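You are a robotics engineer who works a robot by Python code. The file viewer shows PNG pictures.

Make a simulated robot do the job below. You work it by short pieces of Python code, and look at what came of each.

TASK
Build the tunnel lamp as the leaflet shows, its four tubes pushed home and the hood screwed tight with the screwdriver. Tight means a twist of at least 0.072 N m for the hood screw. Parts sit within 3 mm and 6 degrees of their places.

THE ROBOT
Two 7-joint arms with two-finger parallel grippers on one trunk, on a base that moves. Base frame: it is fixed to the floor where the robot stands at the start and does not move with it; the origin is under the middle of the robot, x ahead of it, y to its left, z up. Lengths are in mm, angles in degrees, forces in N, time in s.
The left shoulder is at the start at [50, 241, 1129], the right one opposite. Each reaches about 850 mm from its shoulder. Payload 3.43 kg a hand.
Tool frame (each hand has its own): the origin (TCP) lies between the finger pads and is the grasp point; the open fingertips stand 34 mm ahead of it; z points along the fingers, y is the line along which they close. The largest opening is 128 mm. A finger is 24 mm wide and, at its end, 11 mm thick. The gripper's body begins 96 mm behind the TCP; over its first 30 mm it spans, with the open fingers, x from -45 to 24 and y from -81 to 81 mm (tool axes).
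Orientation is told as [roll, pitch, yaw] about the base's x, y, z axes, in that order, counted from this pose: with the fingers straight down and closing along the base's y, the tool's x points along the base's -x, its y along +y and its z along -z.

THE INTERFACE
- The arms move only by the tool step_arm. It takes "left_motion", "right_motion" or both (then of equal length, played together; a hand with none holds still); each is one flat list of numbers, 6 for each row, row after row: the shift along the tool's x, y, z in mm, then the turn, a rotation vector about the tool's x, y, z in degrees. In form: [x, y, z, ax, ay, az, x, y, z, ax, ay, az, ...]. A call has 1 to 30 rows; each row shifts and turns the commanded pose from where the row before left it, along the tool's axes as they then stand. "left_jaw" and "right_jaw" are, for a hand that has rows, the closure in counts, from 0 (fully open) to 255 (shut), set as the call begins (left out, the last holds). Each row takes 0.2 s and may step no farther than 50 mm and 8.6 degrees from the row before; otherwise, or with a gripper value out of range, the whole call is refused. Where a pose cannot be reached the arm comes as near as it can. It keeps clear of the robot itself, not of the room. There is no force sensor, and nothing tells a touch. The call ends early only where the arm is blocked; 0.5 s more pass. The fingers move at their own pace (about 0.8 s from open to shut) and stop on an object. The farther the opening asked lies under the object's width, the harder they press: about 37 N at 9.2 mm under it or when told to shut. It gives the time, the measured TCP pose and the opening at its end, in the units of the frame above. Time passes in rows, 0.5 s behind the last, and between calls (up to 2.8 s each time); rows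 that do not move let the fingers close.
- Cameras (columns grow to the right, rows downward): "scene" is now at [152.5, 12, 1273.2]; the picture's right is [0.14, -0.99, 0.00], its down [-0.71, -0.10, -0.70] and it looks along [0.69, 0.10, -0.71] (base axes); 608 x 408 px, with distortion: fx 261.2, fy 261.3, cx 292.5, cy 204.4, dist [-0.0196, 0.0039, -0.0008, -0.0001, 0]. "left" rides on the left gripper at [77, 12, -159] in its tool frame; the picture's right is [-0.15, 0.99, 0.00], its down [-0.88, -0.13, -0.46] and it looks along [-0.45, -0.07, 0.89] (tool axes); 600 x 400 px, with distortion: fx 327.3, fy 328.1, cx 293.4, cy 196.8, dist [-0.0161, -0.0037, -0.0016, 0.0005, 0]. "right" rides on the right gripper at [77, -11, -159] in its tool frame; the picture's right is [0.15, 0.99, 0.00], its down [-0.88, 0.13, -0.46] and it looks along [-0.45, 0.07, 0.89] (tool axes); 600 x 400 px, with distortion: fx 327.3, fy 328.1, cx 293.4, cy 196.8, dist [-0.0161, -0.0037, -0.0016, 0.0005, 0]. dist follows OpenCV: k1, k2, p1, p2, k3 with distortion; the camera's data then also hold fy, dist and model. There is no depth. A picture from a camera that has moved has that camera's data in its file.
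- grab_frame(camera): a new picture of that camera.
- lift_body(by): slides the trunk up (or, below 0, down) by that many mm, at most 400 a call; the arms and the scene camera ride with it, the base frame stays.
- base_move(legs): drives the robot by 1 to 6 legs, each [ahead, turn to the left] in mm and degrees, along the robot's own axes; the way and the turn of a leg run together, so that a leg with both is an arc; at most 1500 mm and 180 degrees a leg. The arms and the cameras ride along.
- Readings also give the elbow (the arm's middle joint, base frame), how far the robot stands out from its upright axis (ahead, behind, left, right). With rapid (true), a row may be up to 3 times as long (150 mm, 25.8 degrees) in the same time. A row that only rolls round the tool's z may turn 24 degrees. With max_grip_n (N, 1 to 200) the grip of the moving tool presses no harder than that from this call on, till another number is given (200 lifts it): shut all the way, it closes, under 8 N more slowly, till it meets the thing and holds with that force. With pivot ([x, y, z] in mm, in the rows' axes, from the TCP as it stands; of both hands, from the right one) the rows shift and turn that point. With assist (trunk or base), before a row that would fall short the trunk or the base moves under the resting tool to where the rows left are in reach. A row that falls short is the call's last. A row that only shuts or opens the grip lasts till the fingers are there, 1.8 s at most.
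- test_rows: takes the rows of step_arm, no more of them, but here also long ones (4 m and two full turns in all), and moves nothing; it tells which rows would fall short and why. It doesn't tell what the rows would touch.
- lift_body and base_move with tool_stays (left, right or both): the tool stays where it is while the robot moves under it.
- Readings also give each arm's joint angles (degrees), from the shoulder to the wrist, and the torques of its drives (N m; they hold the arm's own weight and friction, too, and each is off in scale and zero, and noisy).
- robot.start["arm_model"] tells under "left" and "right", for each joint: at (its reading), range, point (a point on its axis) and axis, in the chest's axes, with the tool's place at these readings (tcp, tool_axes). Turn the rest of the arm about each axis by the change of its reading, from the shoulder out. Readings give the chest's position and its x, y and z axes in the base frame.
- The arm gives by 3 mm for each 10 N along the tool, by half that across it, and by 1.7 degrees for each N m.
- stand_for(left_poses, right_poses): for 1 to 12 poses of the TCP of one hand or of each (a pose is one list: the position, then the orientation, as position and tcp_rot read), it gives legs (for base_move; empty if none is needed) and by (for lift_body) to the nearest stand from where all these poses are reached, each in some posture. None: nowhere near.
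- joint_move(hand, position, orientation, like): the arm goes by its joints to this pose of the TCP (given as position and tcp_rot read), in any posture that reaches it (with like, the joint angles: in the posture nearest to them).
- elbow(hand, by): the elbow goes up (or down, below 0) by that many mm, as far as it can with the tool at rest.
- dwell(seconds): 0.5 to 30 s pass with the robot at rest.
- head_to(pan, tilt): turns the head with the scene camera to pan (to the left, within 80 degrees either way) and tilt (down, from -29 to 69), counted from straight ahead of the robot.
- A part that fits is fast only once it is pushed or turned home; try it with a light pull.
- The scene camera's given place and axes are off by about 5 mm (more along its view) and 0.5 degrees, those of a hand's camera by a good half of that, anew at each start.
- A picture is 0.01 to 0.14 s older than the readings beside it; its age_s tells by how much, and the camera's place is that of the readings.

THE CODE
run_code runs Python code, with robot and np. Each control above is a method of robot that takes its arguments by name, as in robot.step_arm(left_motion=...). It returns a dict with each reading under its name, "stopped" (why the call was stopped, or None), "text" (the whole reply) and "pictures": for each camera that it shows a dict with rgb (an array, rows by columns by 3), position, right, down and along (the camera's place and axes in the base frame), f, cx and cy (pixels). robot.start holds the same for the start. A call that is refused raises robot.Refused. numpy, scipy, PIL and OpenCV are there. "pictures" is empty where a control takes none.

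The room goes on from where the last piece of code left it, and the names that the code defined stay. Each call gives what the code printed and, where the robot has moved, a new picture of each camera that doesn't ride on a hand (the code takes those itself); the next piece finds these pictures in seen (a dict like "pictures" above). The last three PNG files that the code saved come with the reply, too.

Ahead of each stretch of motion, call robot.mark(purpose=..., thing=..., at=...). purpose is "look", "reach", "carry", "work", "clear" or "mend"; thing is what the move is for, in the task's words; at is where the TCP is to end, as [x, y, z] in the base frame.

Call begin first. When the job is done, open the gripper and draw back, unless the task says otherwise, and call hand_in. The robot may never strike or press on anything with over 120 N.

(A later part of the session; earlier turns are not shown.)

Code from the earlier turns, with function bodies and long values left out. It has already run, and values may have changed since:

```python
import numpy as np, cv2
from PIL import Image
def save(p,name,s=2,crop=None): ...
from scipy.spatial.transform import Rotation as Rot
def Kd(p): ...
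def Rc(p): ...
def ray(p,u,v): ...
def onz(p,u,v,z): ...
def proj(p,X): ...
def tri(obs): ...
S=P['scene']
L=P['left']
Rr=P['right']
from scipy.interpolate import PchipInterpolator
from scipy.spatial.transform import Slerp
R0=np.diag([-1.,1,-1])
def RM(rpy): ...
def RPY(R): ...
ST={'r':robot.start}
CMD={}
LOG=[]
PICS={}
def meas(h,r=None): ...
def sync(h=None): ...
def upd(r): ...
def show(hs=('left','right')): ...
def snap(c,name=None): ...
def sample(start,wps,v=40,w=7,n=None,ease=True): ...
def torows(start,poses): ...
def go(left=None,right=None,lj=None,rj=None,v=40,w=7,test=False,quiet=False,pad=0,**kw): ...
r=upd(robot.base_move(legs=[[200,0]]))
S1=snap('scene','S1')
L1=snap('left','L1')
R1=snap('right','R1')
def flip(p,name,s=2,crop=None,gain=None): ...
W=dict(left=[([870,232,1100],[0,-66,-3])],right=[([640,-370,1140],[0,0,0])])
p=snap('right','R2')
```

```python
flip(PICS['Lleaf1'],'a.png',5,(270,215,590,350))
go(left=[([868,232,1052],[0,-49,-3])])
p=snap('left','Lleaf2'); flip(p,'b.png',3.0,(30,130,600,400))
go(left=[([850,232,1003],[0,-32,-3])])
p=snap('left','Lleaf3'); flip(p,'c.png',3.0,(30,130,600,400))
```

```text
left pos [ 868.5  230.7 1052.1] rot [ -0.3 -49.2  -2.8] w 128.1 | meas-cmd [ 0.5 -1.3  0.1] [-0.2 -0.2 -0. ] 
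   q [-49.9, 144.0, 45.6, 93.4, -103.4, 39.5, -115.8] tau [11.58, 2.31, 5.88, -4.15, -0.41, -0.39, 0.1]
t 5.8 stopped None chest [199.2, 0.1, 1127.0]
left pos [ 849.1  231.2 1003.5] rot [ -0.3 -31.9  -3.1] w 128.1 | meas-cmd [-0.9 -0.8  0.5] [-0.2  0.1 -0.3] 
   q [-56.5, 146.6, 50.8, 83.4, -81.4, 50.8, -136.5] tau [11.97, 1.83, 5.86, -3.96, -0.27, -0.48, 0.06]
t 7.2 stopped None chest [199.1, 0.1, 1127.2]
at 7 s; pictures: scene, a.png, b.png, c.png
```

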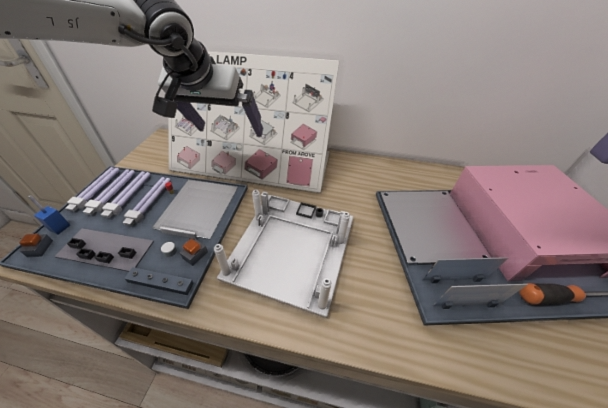

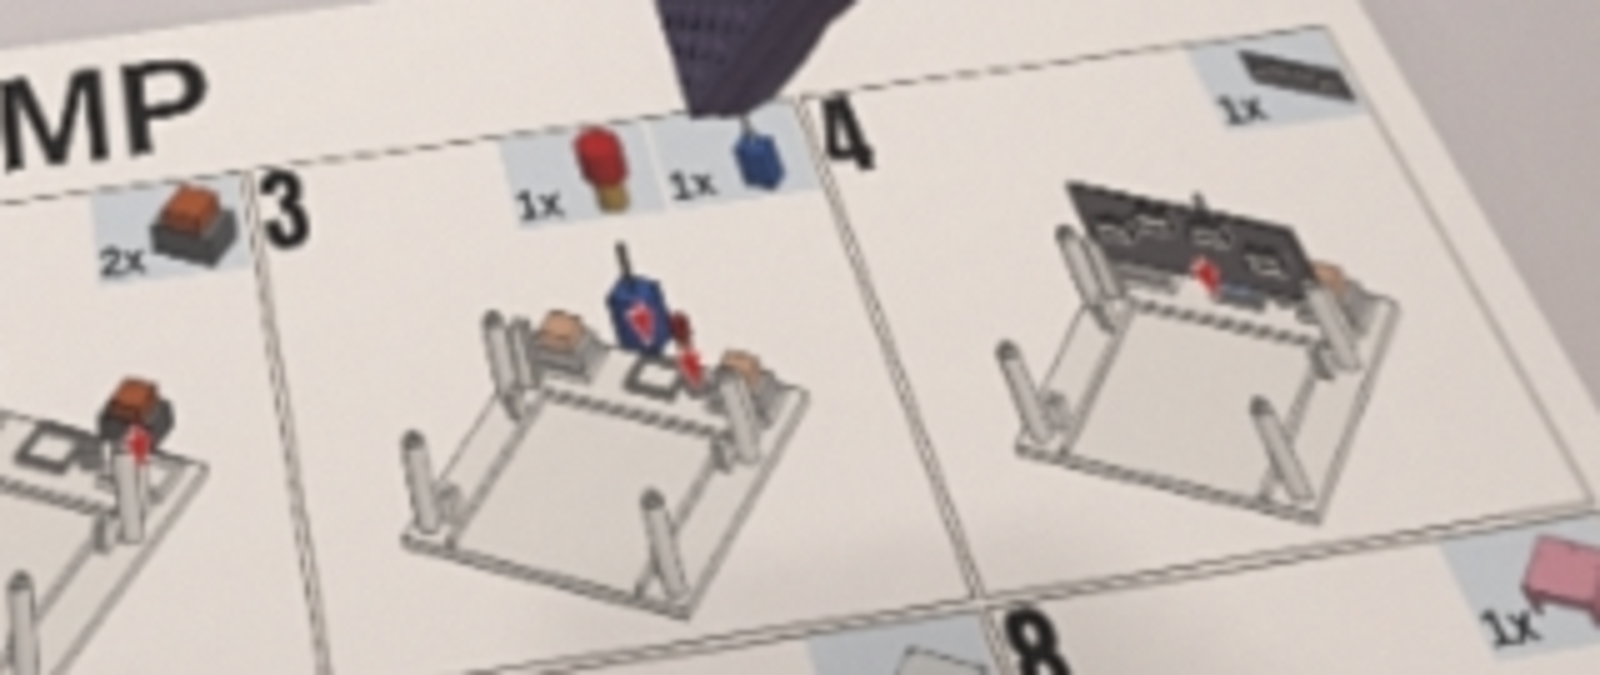

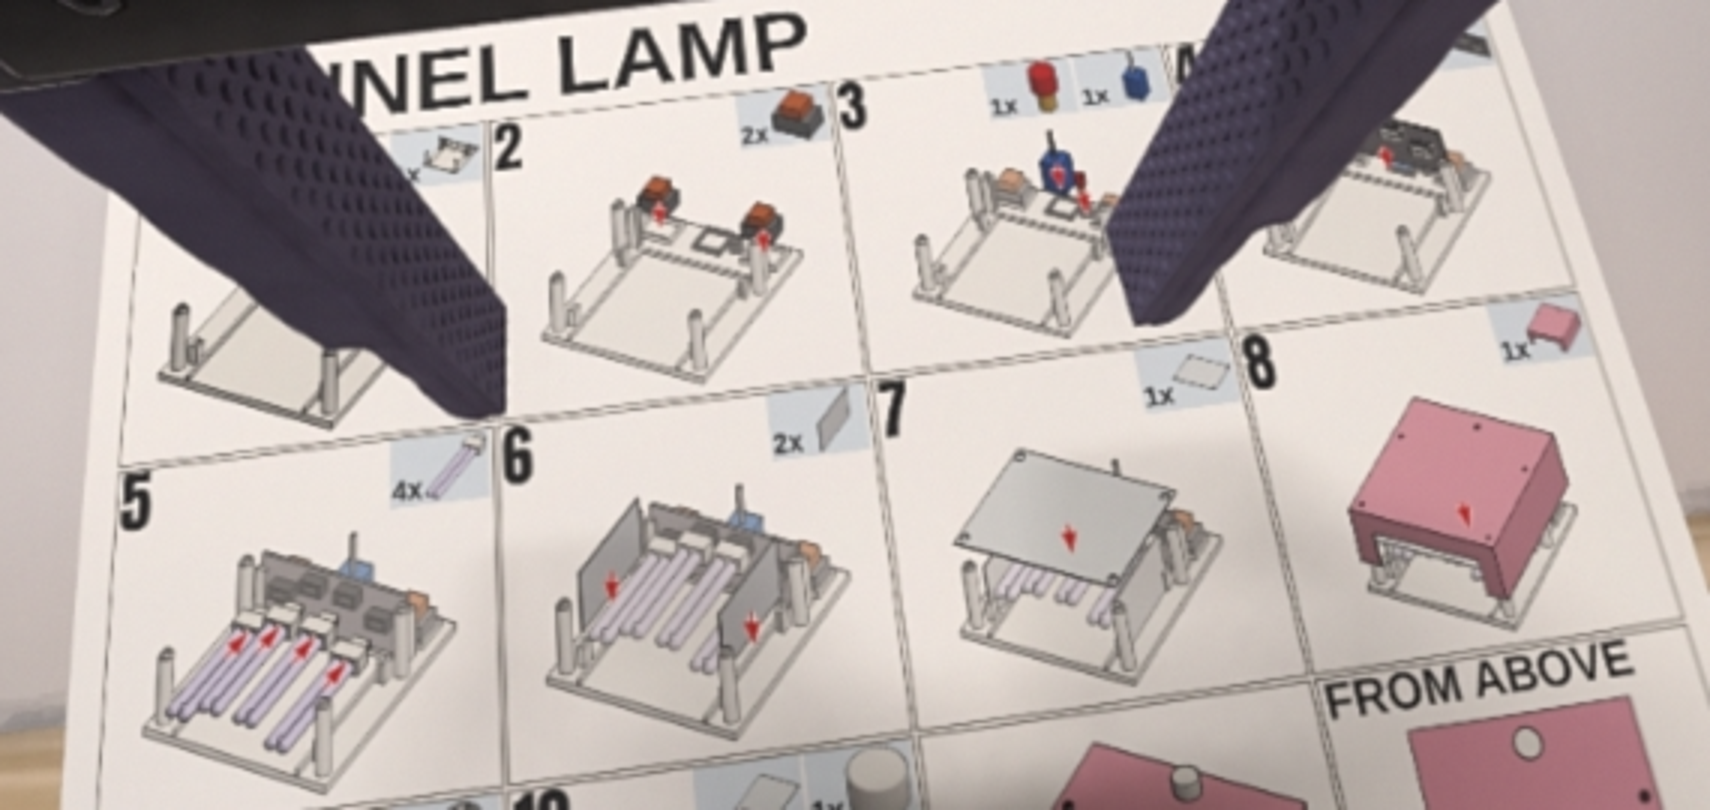

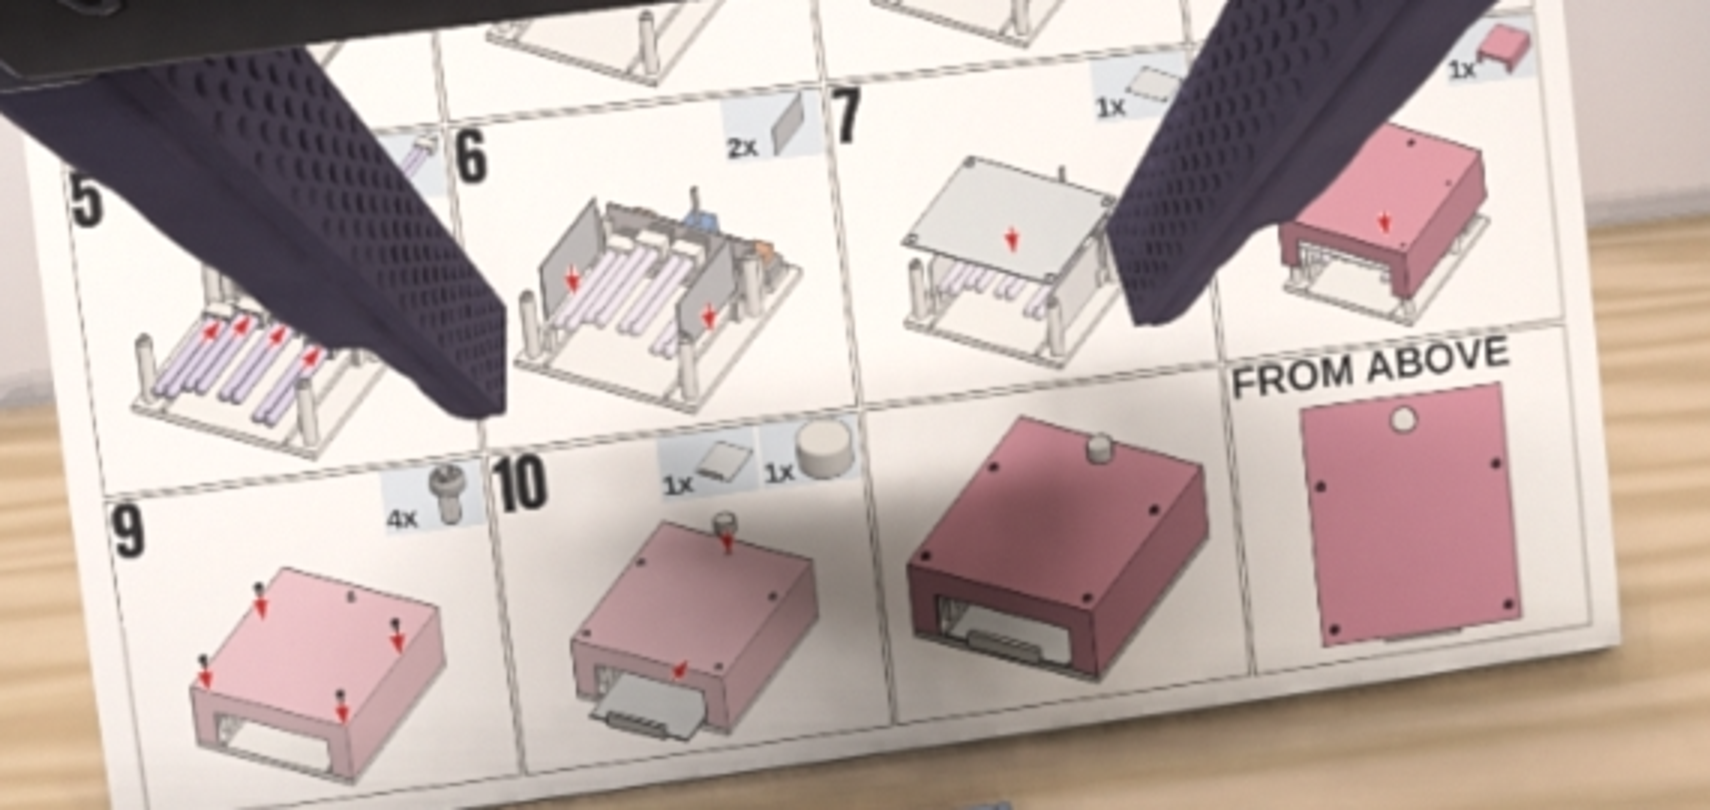

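```python
from PIL import ImageDraw
def fl(p):
    if p.get('fl') : return p
    q=dict(p)
    if p['rgb'].shape[1]==600:
        q['rgb']=np.ascontiguousarray(p['rgb'][::-1,::-1]); q['right']=-np.array(p['right']); q['down']=-np.array(p['down'])
        q['cx']=599-p['cx']; q['cy']=399-p['cy']; d=np.array(p['dist'],float); d[2:4]*=-1; q['dist']=d
    q['fl']=True; return q
for k in PICS: PICS[k]=fl(PICS[k])
_snap=snap
def snap(c,name=None):
    p=fl(_snap(c)); p['st']=ST['r']
    if name: PICS[name]=p
    return p
def view(p,name,crop=None,s=None,lines=None,pts=None,tick=10,gam=1.0,lohi=None):
    if isinstance(p,str): p=PICS[p]
    a=p['rgb']; H,Wd=a.shape[:2]
    x0,y0,x1,y1=[int(t) for t in (crop or (0,0,Wd,H))]
    x0=max(x0,0);y0=max(y0,0);x1=min(x1,Wd);y1=min(y1,H)
    s=s or min(1400/(x1-x0),1000/(y1-y0))
    b=a[y0:y1,x0:x1].astype(np.float32)
    if lohi: b=np.clip((b-lohi[0])/(lohi[1]-lohi[0]),0,1)*255
    b=(255*(b/255)**gam).astype(np.uint8)
    im=Image.fromarray(b).resize((int(round((x1-x0)*s)),int(round((y1-y0)*s))),Image.BICUBIC)
    d=ImageDraw.Draw(im); T=lambda u,v:((u-x0+.5)*s-.5,(v-y0+.5)*s-.5)
    if (x1-x0)>300: tick=max(tick,50)
    for u in range((x0//tick+1)*tick,x1,tick):
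        X=T(u,0)[0]; d.line([(X,0),(X,8)],fill=(255,255,0)); d.text((X-8,9),str(u),fill=(255,255,0))
        for v in range((y0//tick+1)*tick,y1,tick):
            Y=T(0,v)[1]; d.ellipse([X-.8,Y-.8,X+.8,Y+.8],fill=(0,255,255))
    for v in range((y0//tick+1)*tick,y1,tick):
        Y=T(0,v)[1]; d.line([(0,Y),(8,Y)],fill=(255,255,0)); d.text((10,Y-5),str(v),fill=(255,255,0))
    for ln in lines or []:
        col=(255,0,0)
        if isinstance(ln,tuple): ln,col=ln
        d.line([T(*q) for q in proj(p,ln)],fill=col,width=1)
    for q in (proj(p,pts) if pts is not None else []):
        X,Y=T(*q); d.line([(X-5,Y),(X+5,Y)],fill=(255,0,0)); d.line([(X,Y-5),(X,Y+5)],fill=(255,0,0))
    if name: im.save(name); print(name,'crop',(x0,y0),'scale',round(s,3))
    return im
S2=snap('scene','S2'); R2b=snap('right','R2b')
view('S2','a.png',(205,175,365,325),7,gam=1.6)
view('L1','b.png',(350,135,550,300),7,gam=2.0)
view('R1','c.png',(95,90,345,275),6,gam=2.0)
show()
```

```text
a.png crop (205, 175) scale 7
b.png crop (350, 135) scale 7
c.png crop (95, 90) scale 6
left pos [ 849.1  231.2 1003.5] rot [ -0.3 -31.9  -3.1] w 128.1 | meas-cmd [-0.9 -0.8  0.5] [-0.2  0.1 -0.3] 
   q [-56.5, 146.6, 50.8, 83.4, -81.4, 50.8, -136.5] tau [11.97, 1.83, 5.86, -3.96, -0.27, -0.48, 0.06]
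right pos [ 636.  -367.6 1141.7] rot [0.  0.  0.2] w 127.9 | meas-cmd [-4.   2.4  1.7] [0.  0.  0.2] 
   q [131.7, 56.4, -102.9, 84.8, -68.7, 113.9, -149.7] tau [11.06, -4.23, 5.5, -0.34, -0.15, 0.04, -0.05]
t 7.2 stopped None chest [199.1, 0.1, 1127.2]
at 7 s; pictures: a.png, b.png, c.png
```

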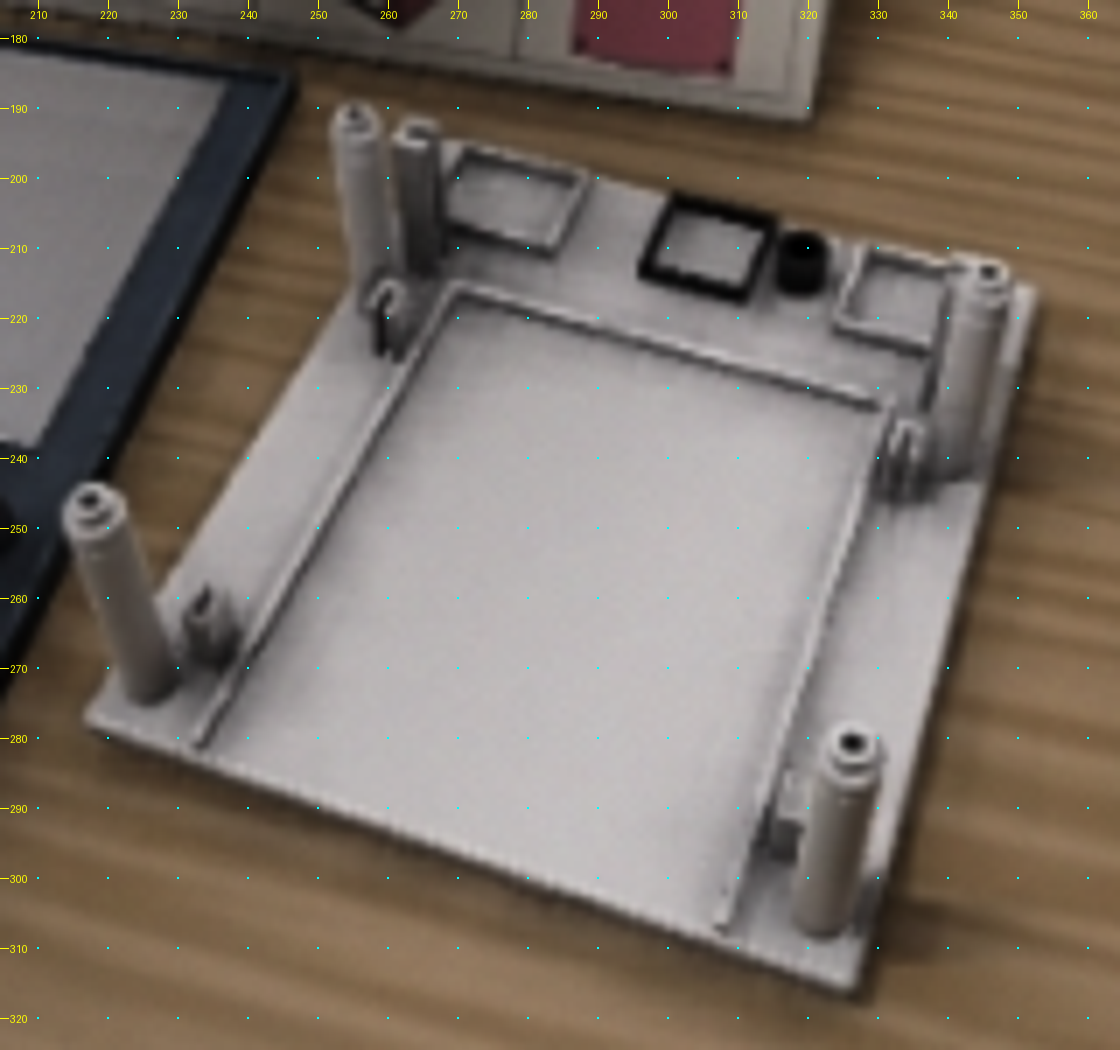

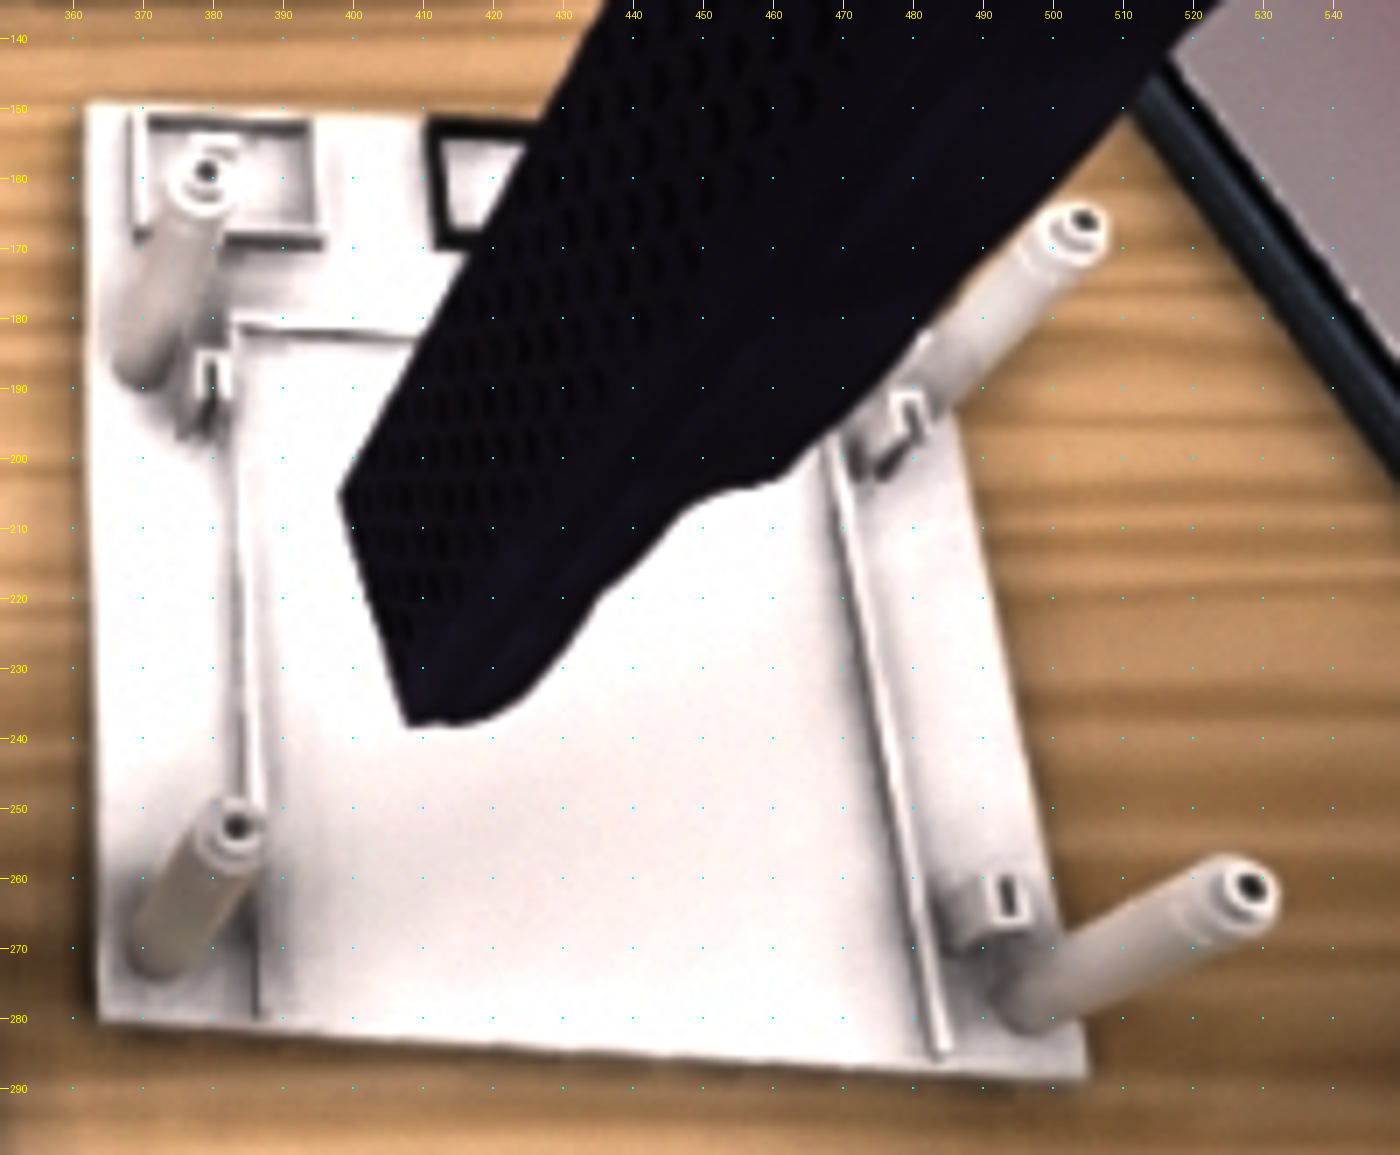

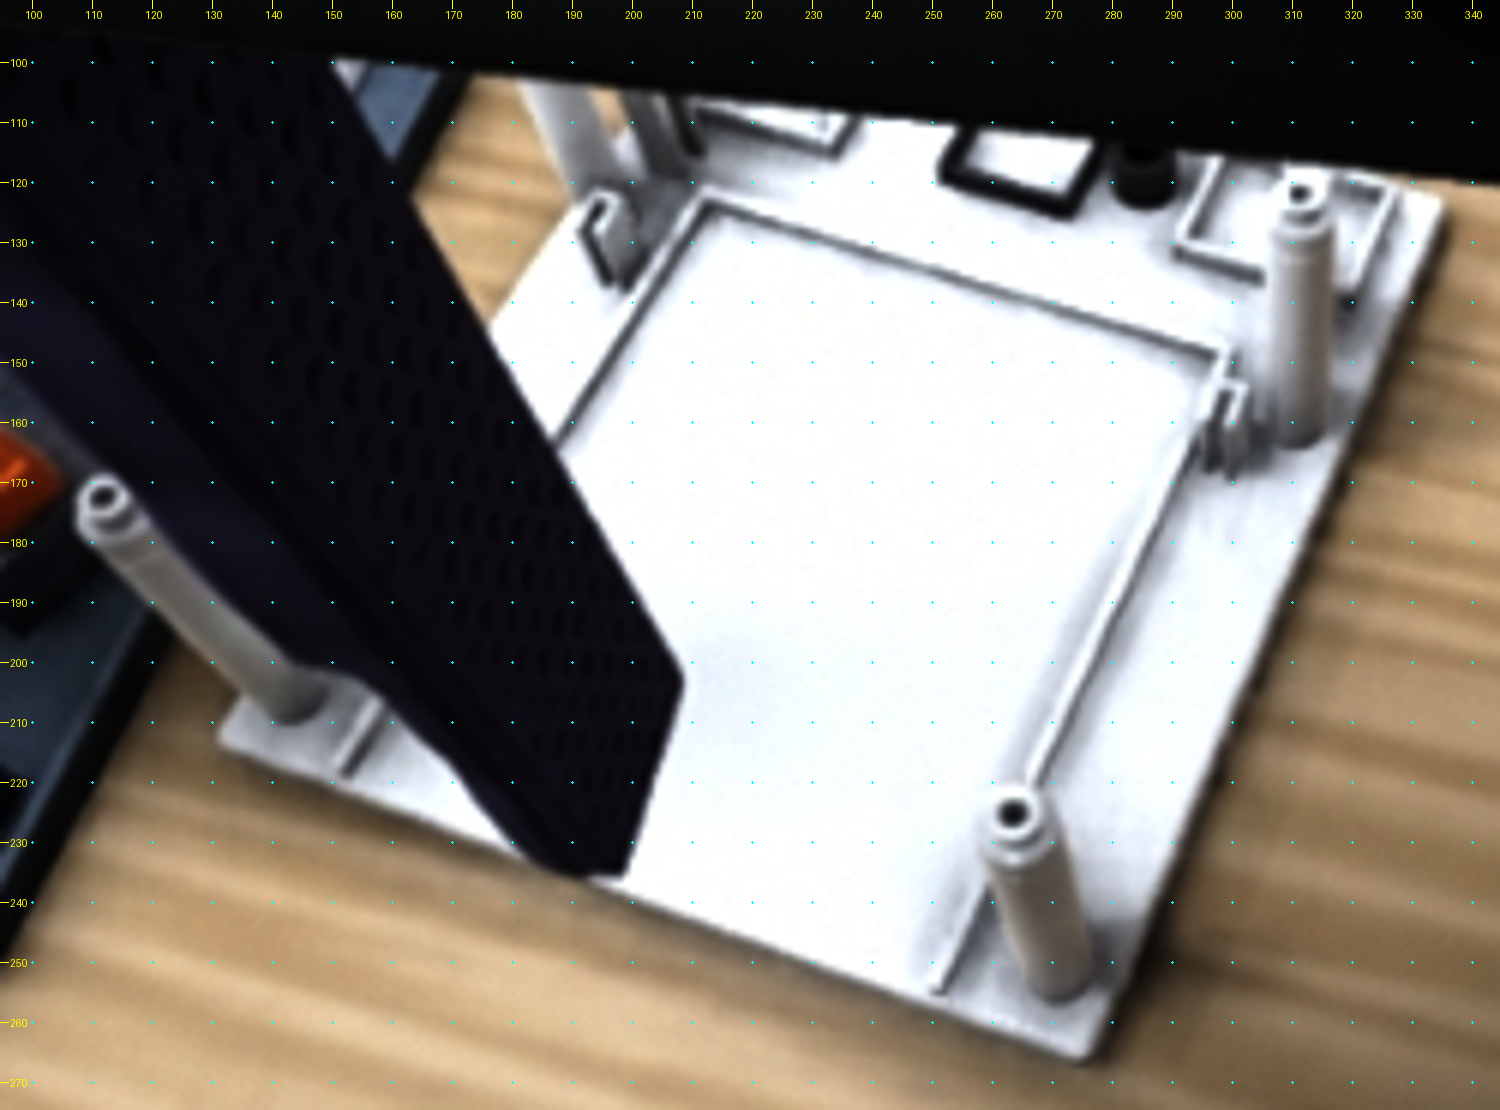

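```python
def C(crop,s): return lambda U,V:(crop[0]+(U+.5)/s-.5,crop[1]+(V+.5)/s-.5)
def blob(p,u,v,r=2.5,dark=True):
    if isinstance(p,str): p=PICS[p]
    g=p['rgb'].astype(float).mean(2)
    for it in range(5):
        R_=int(np.ceil(r))+1; x0,y0=int(round(u))-R_,int(round(v))-R_
        w=g[y0:y0+2*R_+1,x0:x0+2*R_+1]; yy,xx=np.mgrid[y0:y0+2*R_+1,x0:x0+2*R_+1]
        m=np.clip(r+.5-np.hypot(xx-u,yy-v),0,1)
        if not dark: w=-w
        lo=w[m>.5].min(); hi=w[m>.5].max(); ww=np.clip((lo+.6*(hi-lo))-w,0,None)*m
        u,v=(ww*xx).sum()/ww.sum(),(ww*yy).sum()/ww.sum()
    return u,v
OBS={}
def ob(name,pic,uv): OBS.setdefault(name,{})[pic]=tuple(float(t) for t in uv)
def T3(name,pr=True):
    X,e=tri([(PICS[k],*uv) for k,uv in OBS[name].items()])
    if pr: print(name,X,dict(zip(OBS[name],[tuple(map(float,t)) for t in e])))
    return X
cs=C((205,175),7);cl=C((350,135),7);cr=C((95,90),6)
for n,a,b,c in [('pFL',(90,501),(237,828),(103,497)),('pFR',(853,743),(1251,887),(1013,813)),('pBL',(354,116),(207,171),None),('pBR',(988,272),(1085,220),(1299,193))]:
    ob(n,'S2',blob('S2',*cs(*a),r=1.6)); ob(n,'L1',blob('L1',*cl(*b),r=2))
    if c: ob(n,'R1',blob('R1',*cr(*c),r=2))
ob('pBR','R2b',blob('R2b',145/2.5,541/2.5,r=2))
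for n,a,b,c in [('cFL',(83,716),(97,1018),(217,738)),('cFR',(857,990),(1088,1075),(1088,1060)),('cBR',(1037,287),None,(1446,200)),('cBL',None,(84,100),None)]:
    if a: ob(n,'S2',cs(*a))
    if b: ob(n,'L1',cl(*b))
    if c: ob(n,'R1',cr(*c))
ob('cBR','R2b',(332/2.5,493/2.5)); ob('cBL','R2b',(73/2.5,402/2.5)); ob('cFR','R2b',(70/2.5,877/2.5))
for n in OBS: T3(n)
view('L1','a.png',(55,225,265,355),6.5)
view('L1','b.png',(190,135,360,335),5.5)
view('S2','c.png',(0,160,255,315),6)
```

```text
pFL [581.6 171.2 922.8] {'S2': (-0.6, -1.1), 'L1': (0.2, 0.6), 'R1': (1.3, 0.8)}
pFR [544.2  -9.2 922.9] {'S2': (0.0, 0.0), 'L1': (-0.0, 0.0), 'R1': (-0.0, -0.1)}
pBL [722.1 141.7 922.3] {'S2': (0.4, -0.7), 'L1': (-0.4, 1.1)}
pBR [683.4 -37.8 924.2] {'S2': (0.9, -0.6), 'L1': (-0.2, 0.5), 'R1': (-1.1, 1.1), 'R2b': (0.1, -0.8)}
cFL [569.7 186.5 838.6] {'S2': (-0.3, -0.6), 'L1': (0.0, 0.5), 'R1': (0.7, 0.3)}
cFR [525.8 -18.8 839.6] {'S2': (-0.2, 0.5), 'L1': (1.0, 1.0), 'R1': (-0.0, 0.4), 'R2b': (0.6, -2.3)}
cBR [762.2 -66.1 835.3] {'S2': (0.8, -0.2), 'R1': (-1.1, 1.1), 'R2b': (-0.1, -0.9)}
cBL [801.  136.8 840.5] {'L1': (0.2, 0.9), 'R2b': (-0.1, -0.9)}
a.png crop (55, 225) scale 6.5
b.png crop (190, 135) scale 5.5
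c.png crop (0, 160) scale 6
at 7 s; pictures: a.png, b.png, c.png
```

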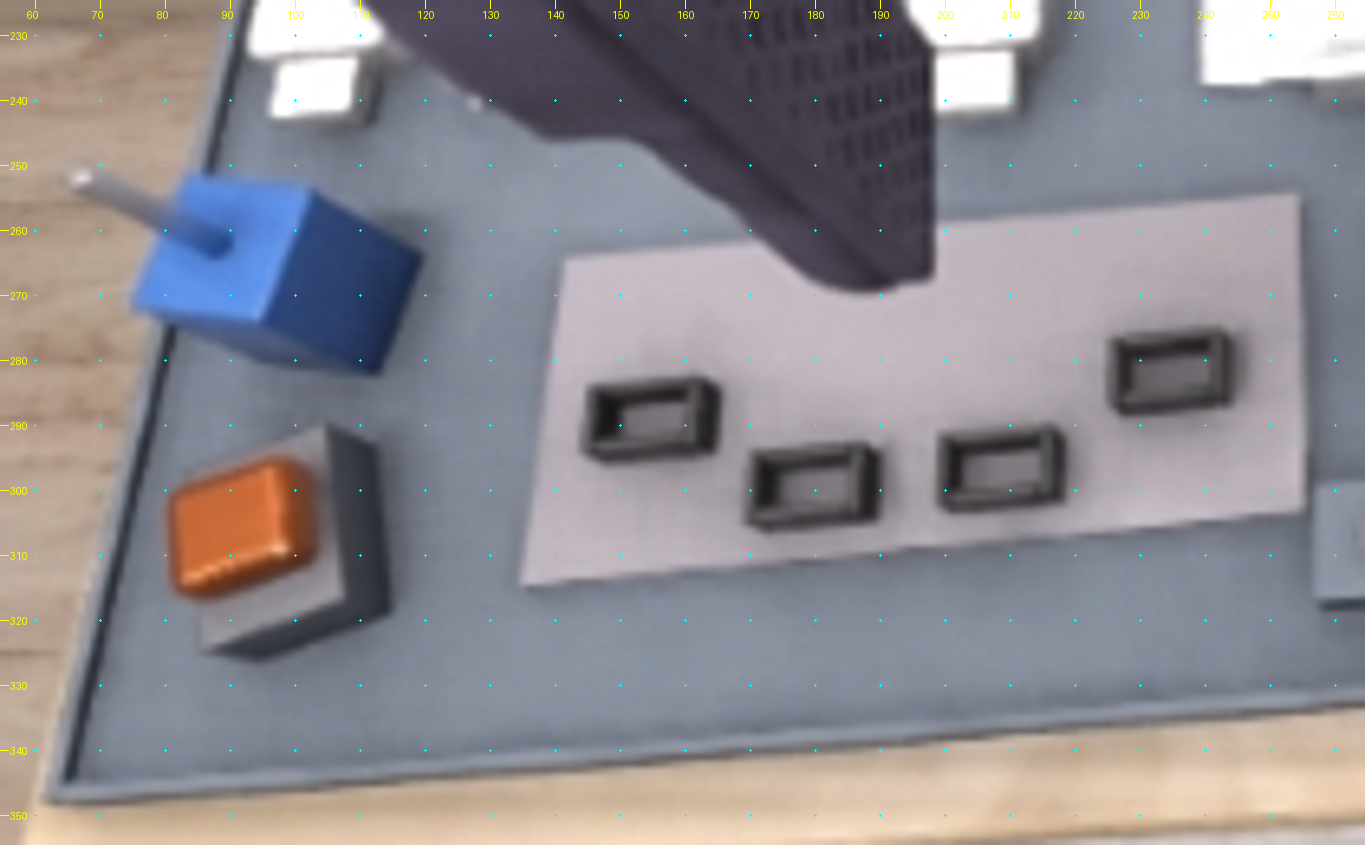

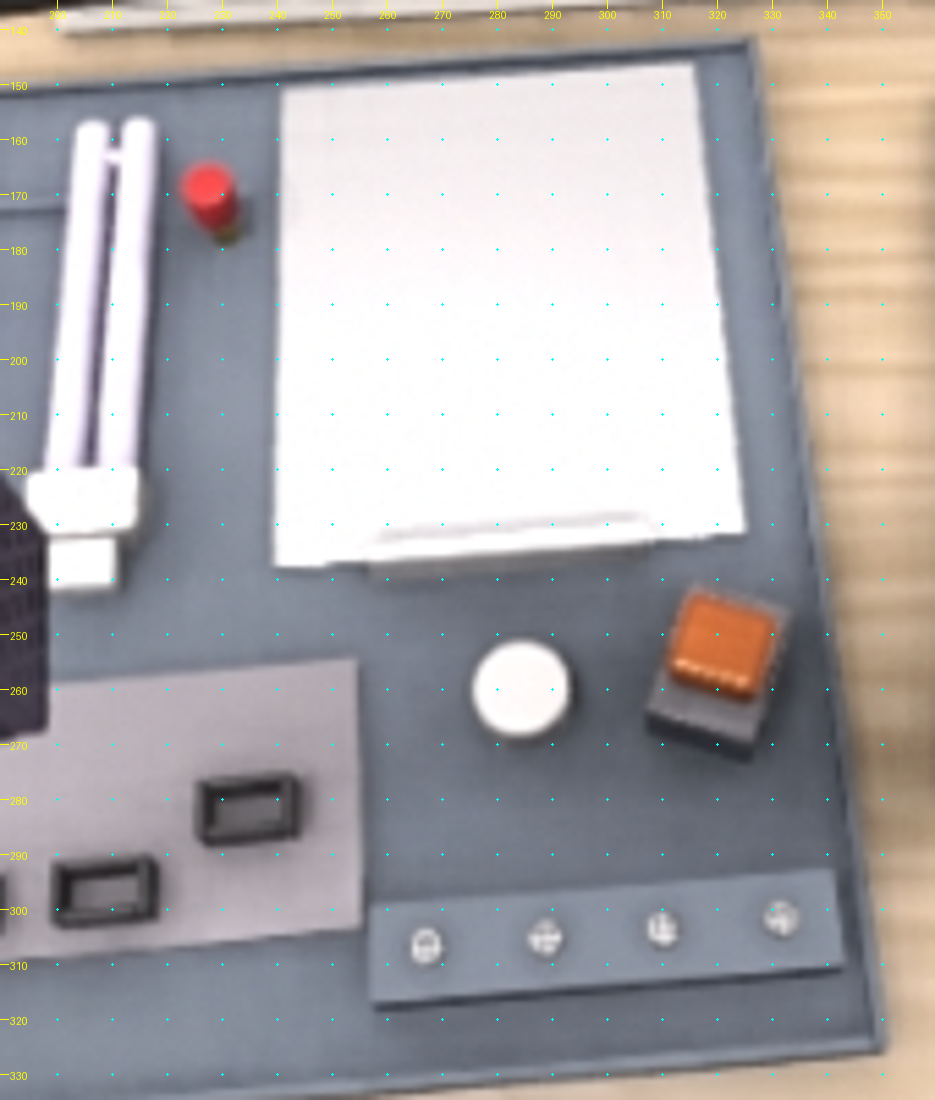

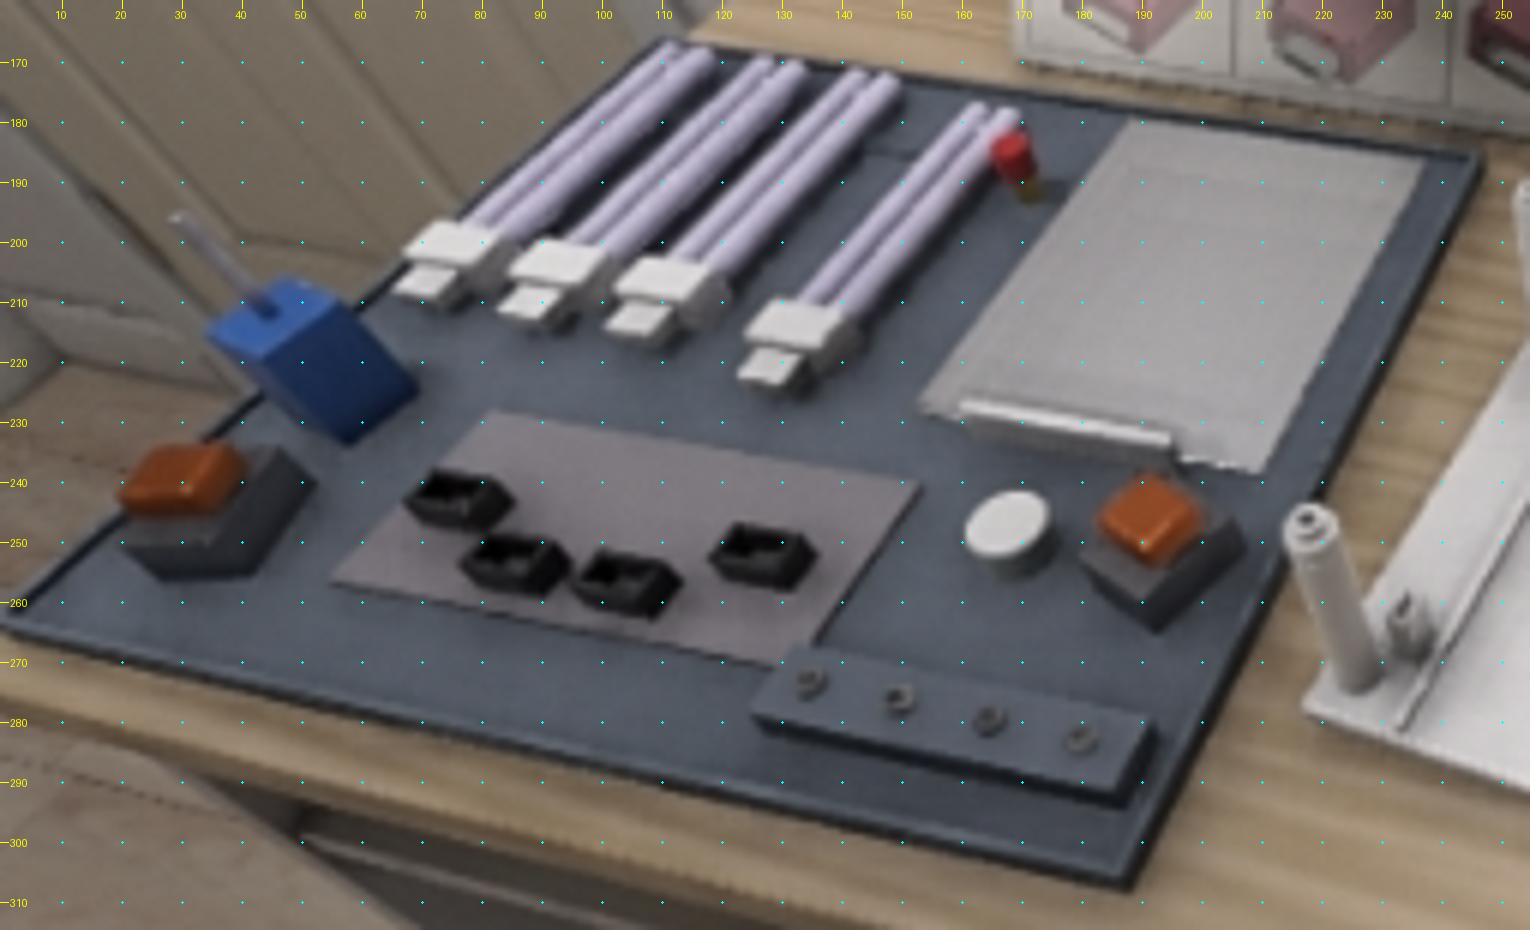

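```python
ca=C((55,225),6.5);cb=C((190,135),5.5);cc=C((0,160),6)
for n,a,c in [('shaft',ca(78,178),(177,216)),('tim1',ca(262,320),(262,362)),('tim2',ca(312,187),(330,310)),('tim3',ca(131,302),(206,333)),('timb1',ca(380,375),(349,446)),('timb2',ca(423,256),(419,387)),
 ('wFL',ca(520,586),(331,581)),('wBL',ca(565,260),(490,409)),('wBR',ca(1299,195),(921,483)),
 ('c1a',ca(345,598),(212,549)),('c1b',ca(326,424),(282,447)),('c1ab',ca(392,612),(247,577)),('c1bb',ca(376,447),(317,482)),('c1top',ca(228,523),(172,472)),
 ('red',cb(208,186),(1009,141)),('knob',cb(521,688),(1007,524)),('c2top',cb(723,638),(1150,508)),('c2a',cb(750,745),(1146,598)),('c2b',cb(791,611),(1236,512)),('c2c',cb(646,710),(1078,553)),('c2ab',cb(750,760),(1156,634)),
 ('s1',cb(426,945),(809,680)),('s2',cb(545,937),(897,698)),('s3',cb(663,929),(988,718)),('s4',cb(781,917),(1080,739)),
 ('rk1',cb(843,963),(1124,785)),('rk2',cb(835,869),(1157,722)),('rk3',cb(372,1000),(751,708)),
 ('trFL',cb(274,566),(919,401)),('trFR',cb(746,532),(1262,470)),('trBR',cb(693,64),(1424,159)),('trBL',cb(283,89),(1131,119)),('trH1',cb(372,543),(962,403)),('trH2',cb(654,525),(1170,436)),
 ('t4p1',cb(116,586),(777,385)),('t4c1',cb(137,526),(817,346)),('t4c2',cb(138,467),(847,312)),('t4c3',cb(27,474),(775,300)),('t4e1',cb(93,124),(976,105)),('t4e2',cb(139,120),(1008,111)),
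 ('t1p0',ca(270,117),(394,291)),('t1p1',ca(352,115),(428,295)),('t1c0',ca(248,57),(405,254)),
 ('trayFR',cb(884,1048),(1134,880)),('trayBR',cb(754,38),(1483,153))]:
    ob(n,'L1',a); ob(n,'S2',cc(*c)); T3(n)
view('S2','a.png',(370,160,608,330),6)
view('R2b','b.png',(140,250,490,375),4.4)
view('R2b','c.png',(150,110,490,310),4.4)
```

```text
shaft [638.  571.9 927.4] {'L1': (-1.0, 2.1), 'S2': (1.3, -0.9)}
tim1 [620.8 562.3 877.4] {'L1': (-1.1, 2.5), 'S2': (1.7, -1.2)}
tim2 [646.4 554.5 880. ] {'L1': (-1.6, 3.9), 'S2': (2.4, -2.0)}
tim3 [628.3 590.  879.2] {'L1': (-1.2, 2.5), 'S2': (1.6, -1.2)}
timb1 [619.6 559.9 833.4] {'L1': (-0.9, 2.2), 'S2': (1.4, -1.1)}
timb2 [645.9 551.1 836.9] {'L1': (-0.8, 2.0), 'S2': (1.3, -1.0)}
wFL [568.1 524.1 831.7] {'L1': (-0.8, 1.9), 'S2': (1.3, -1.0)}
wBL [640.2 517.4 837. ] {'L1': (-0.7, 1.9), 'S2': (1.2, -1.0)}
wBR [631.9 344.8 837.2] {'L1': (-0.4, 1.2), 'S2': (0.6, -0.7)}
c1a [566.6 554.6 847.1] {'L1': (-1.3, 2.8), 'S2': (2.0, -1.4)}
c1b [604.8 560.9 850.9] {'L1': (-1.0, 2.1), 'S2': (1.4, -1.0)}
c1ab [565.4 551.5 833.1] {'L1': (-1.2, 2.6), 'S2': (1.9, -1.3)}
c1bb [603.2 558.8 833.5] {'L1': (-0.9, 2.0), 'S2': (1.3, -1.0)}
c1top [582.4 571.6 864. ] {'L1': (-1.2, 2.4), 'S2': (1.7, -1.2)}
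red [776.1 374.9 866.2] {'L1': (-0.4, 1.3), 'S2': (0.5, -0.8)}
knob [613.7 299.8 847.9] {'L1': (-0.4, 1.2), 'S2': (0.6, -0.8)}
c2top [613.8 244.7 867.4] {'L1': (-0.3, 0.9), 'S2': (0.4, -0.6)}
c2a [589.5 240.6 852.5] {'L1': (-0.1, 0.2), 'S2': (0.1, -0.1)}
c2b [623.5 223.4 855.3] {'L1': (-0.1, 0.4), 'S2': (0.2, -0.2)}
c2c [601.2 267.  855.5] {'L1': (-0.2, 0.8), 'S2': (0.4, -0.5)}
c2ab [588.2 240.3 836.2] {'L1': (-0.3, 1.2), 'S2': (0.6, -0.8)}
s1 [550.  331.5 848.9] {'L1': (-0.4, 1.3), 'S2': (0.8, -0.8)}
s2 [547.7 301.1 850.1] {'L1': (-0.3, 1.1), 'S2': (0.6, -0.7)}
s3 [545.5 270.9 850. ] {'L1': (-0.2, 0.9), 'S2': (0.5, -0.6)}
s4 [543.6 240.7 850.1] {'L1': (-0.3, 1.2), 'S2': (0.6, -0.8)}
rk1 [532.8 225.6 843.7] {'L1': (0.0, -0.2), 'S2': (-0.1, 0.1)}
rk2 [554.9 223.7 843.8] {'L1': (-0.2, 0.9), 'S2': (0.5, -0.6)}
rk3 [539.7 346.5 845.4] {'L1': (-0.3, 0.9), 'S2': (0.6, -0.6)}
trFL [665.5 365.9 835.7] {'L1': (-0.1, 0.2), 'S2': (0.1, -0.1)}
trFR [654.2 229.9 837.7] {'L1': (-0.3, 0.9), 'S2': (0.4, -0.6)}
trBR [816.5 219.8 842. ] {'L1': (-0.4, 1.5), 'S2': (0.5, -0.9)}
trBL [828.3 354.6 838.1] {'L1': (-0.5, 1.9), 'S2': (0.7, -1.1)}
trH1 [658.5 336.8 852.2] {'L1': (-0.6, 2.2), 'S2': (1.1, -1.3)}
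trH2 [652.5 257.5 854.6] {'L1': (-0.4, 1.5), 'S2': (0.7, -0.9)}
t4p1 [657.8 408.7 849.3] {'L1': (-0.6, 1.9), 'S2': (1.0, -1.1)}
t4c1 [673.8 401.5 853.1] {'L1': (-0.5, 1.6), 'S2': (0.8, -0.9)}
t4c2 [692.4 401.2 851.7] {'L1': (-0.5, 1.7), 'S2': (0.9, -1.0)}
t4c3 [695.9 433.5 849.5] {'L1': (-0.6, 1.8), 'S2': (0.9, -1.0)}
t4e1 [813.3 413.4 851.3] {'L1': (-0.5, 2.1), 'S2': (0.8, -1.2)}
t4e2 [813.4 399.3 849.9] {'L1': (-0.6, 2.3), 'S2': (0.9, -1.3)}
t1p0 [683.3 588.  843.8] {'L1': (-0.9, 2.1), 'S2': (1.3, -1.1)}
t1p1 [677.9 564.2 850.7] {'L1': (-0.8, 2.1), 'S2': (1.2, -1.1)}
t1c0 [698.  592.5 848.4] {'L1': (-0.8, 1.9), 'S2': (1.1, -1.0)}
trayFR [512.2 217.5 829.3] {'L1': (-0.0, 0.1), 'S2': (0.0, -0.0)}
trayBR [826.  197.5 839.7] {'L1': (-0.4, 1.4), 'S2': (0.5, -0.9)}
a.png crop (370, 160) scale 6
b.png crop (140, 250) scale 4.4
c.png crop (150, 110) scale 4.4
at 7 s; pictures: a.png, b.png, c.png
```

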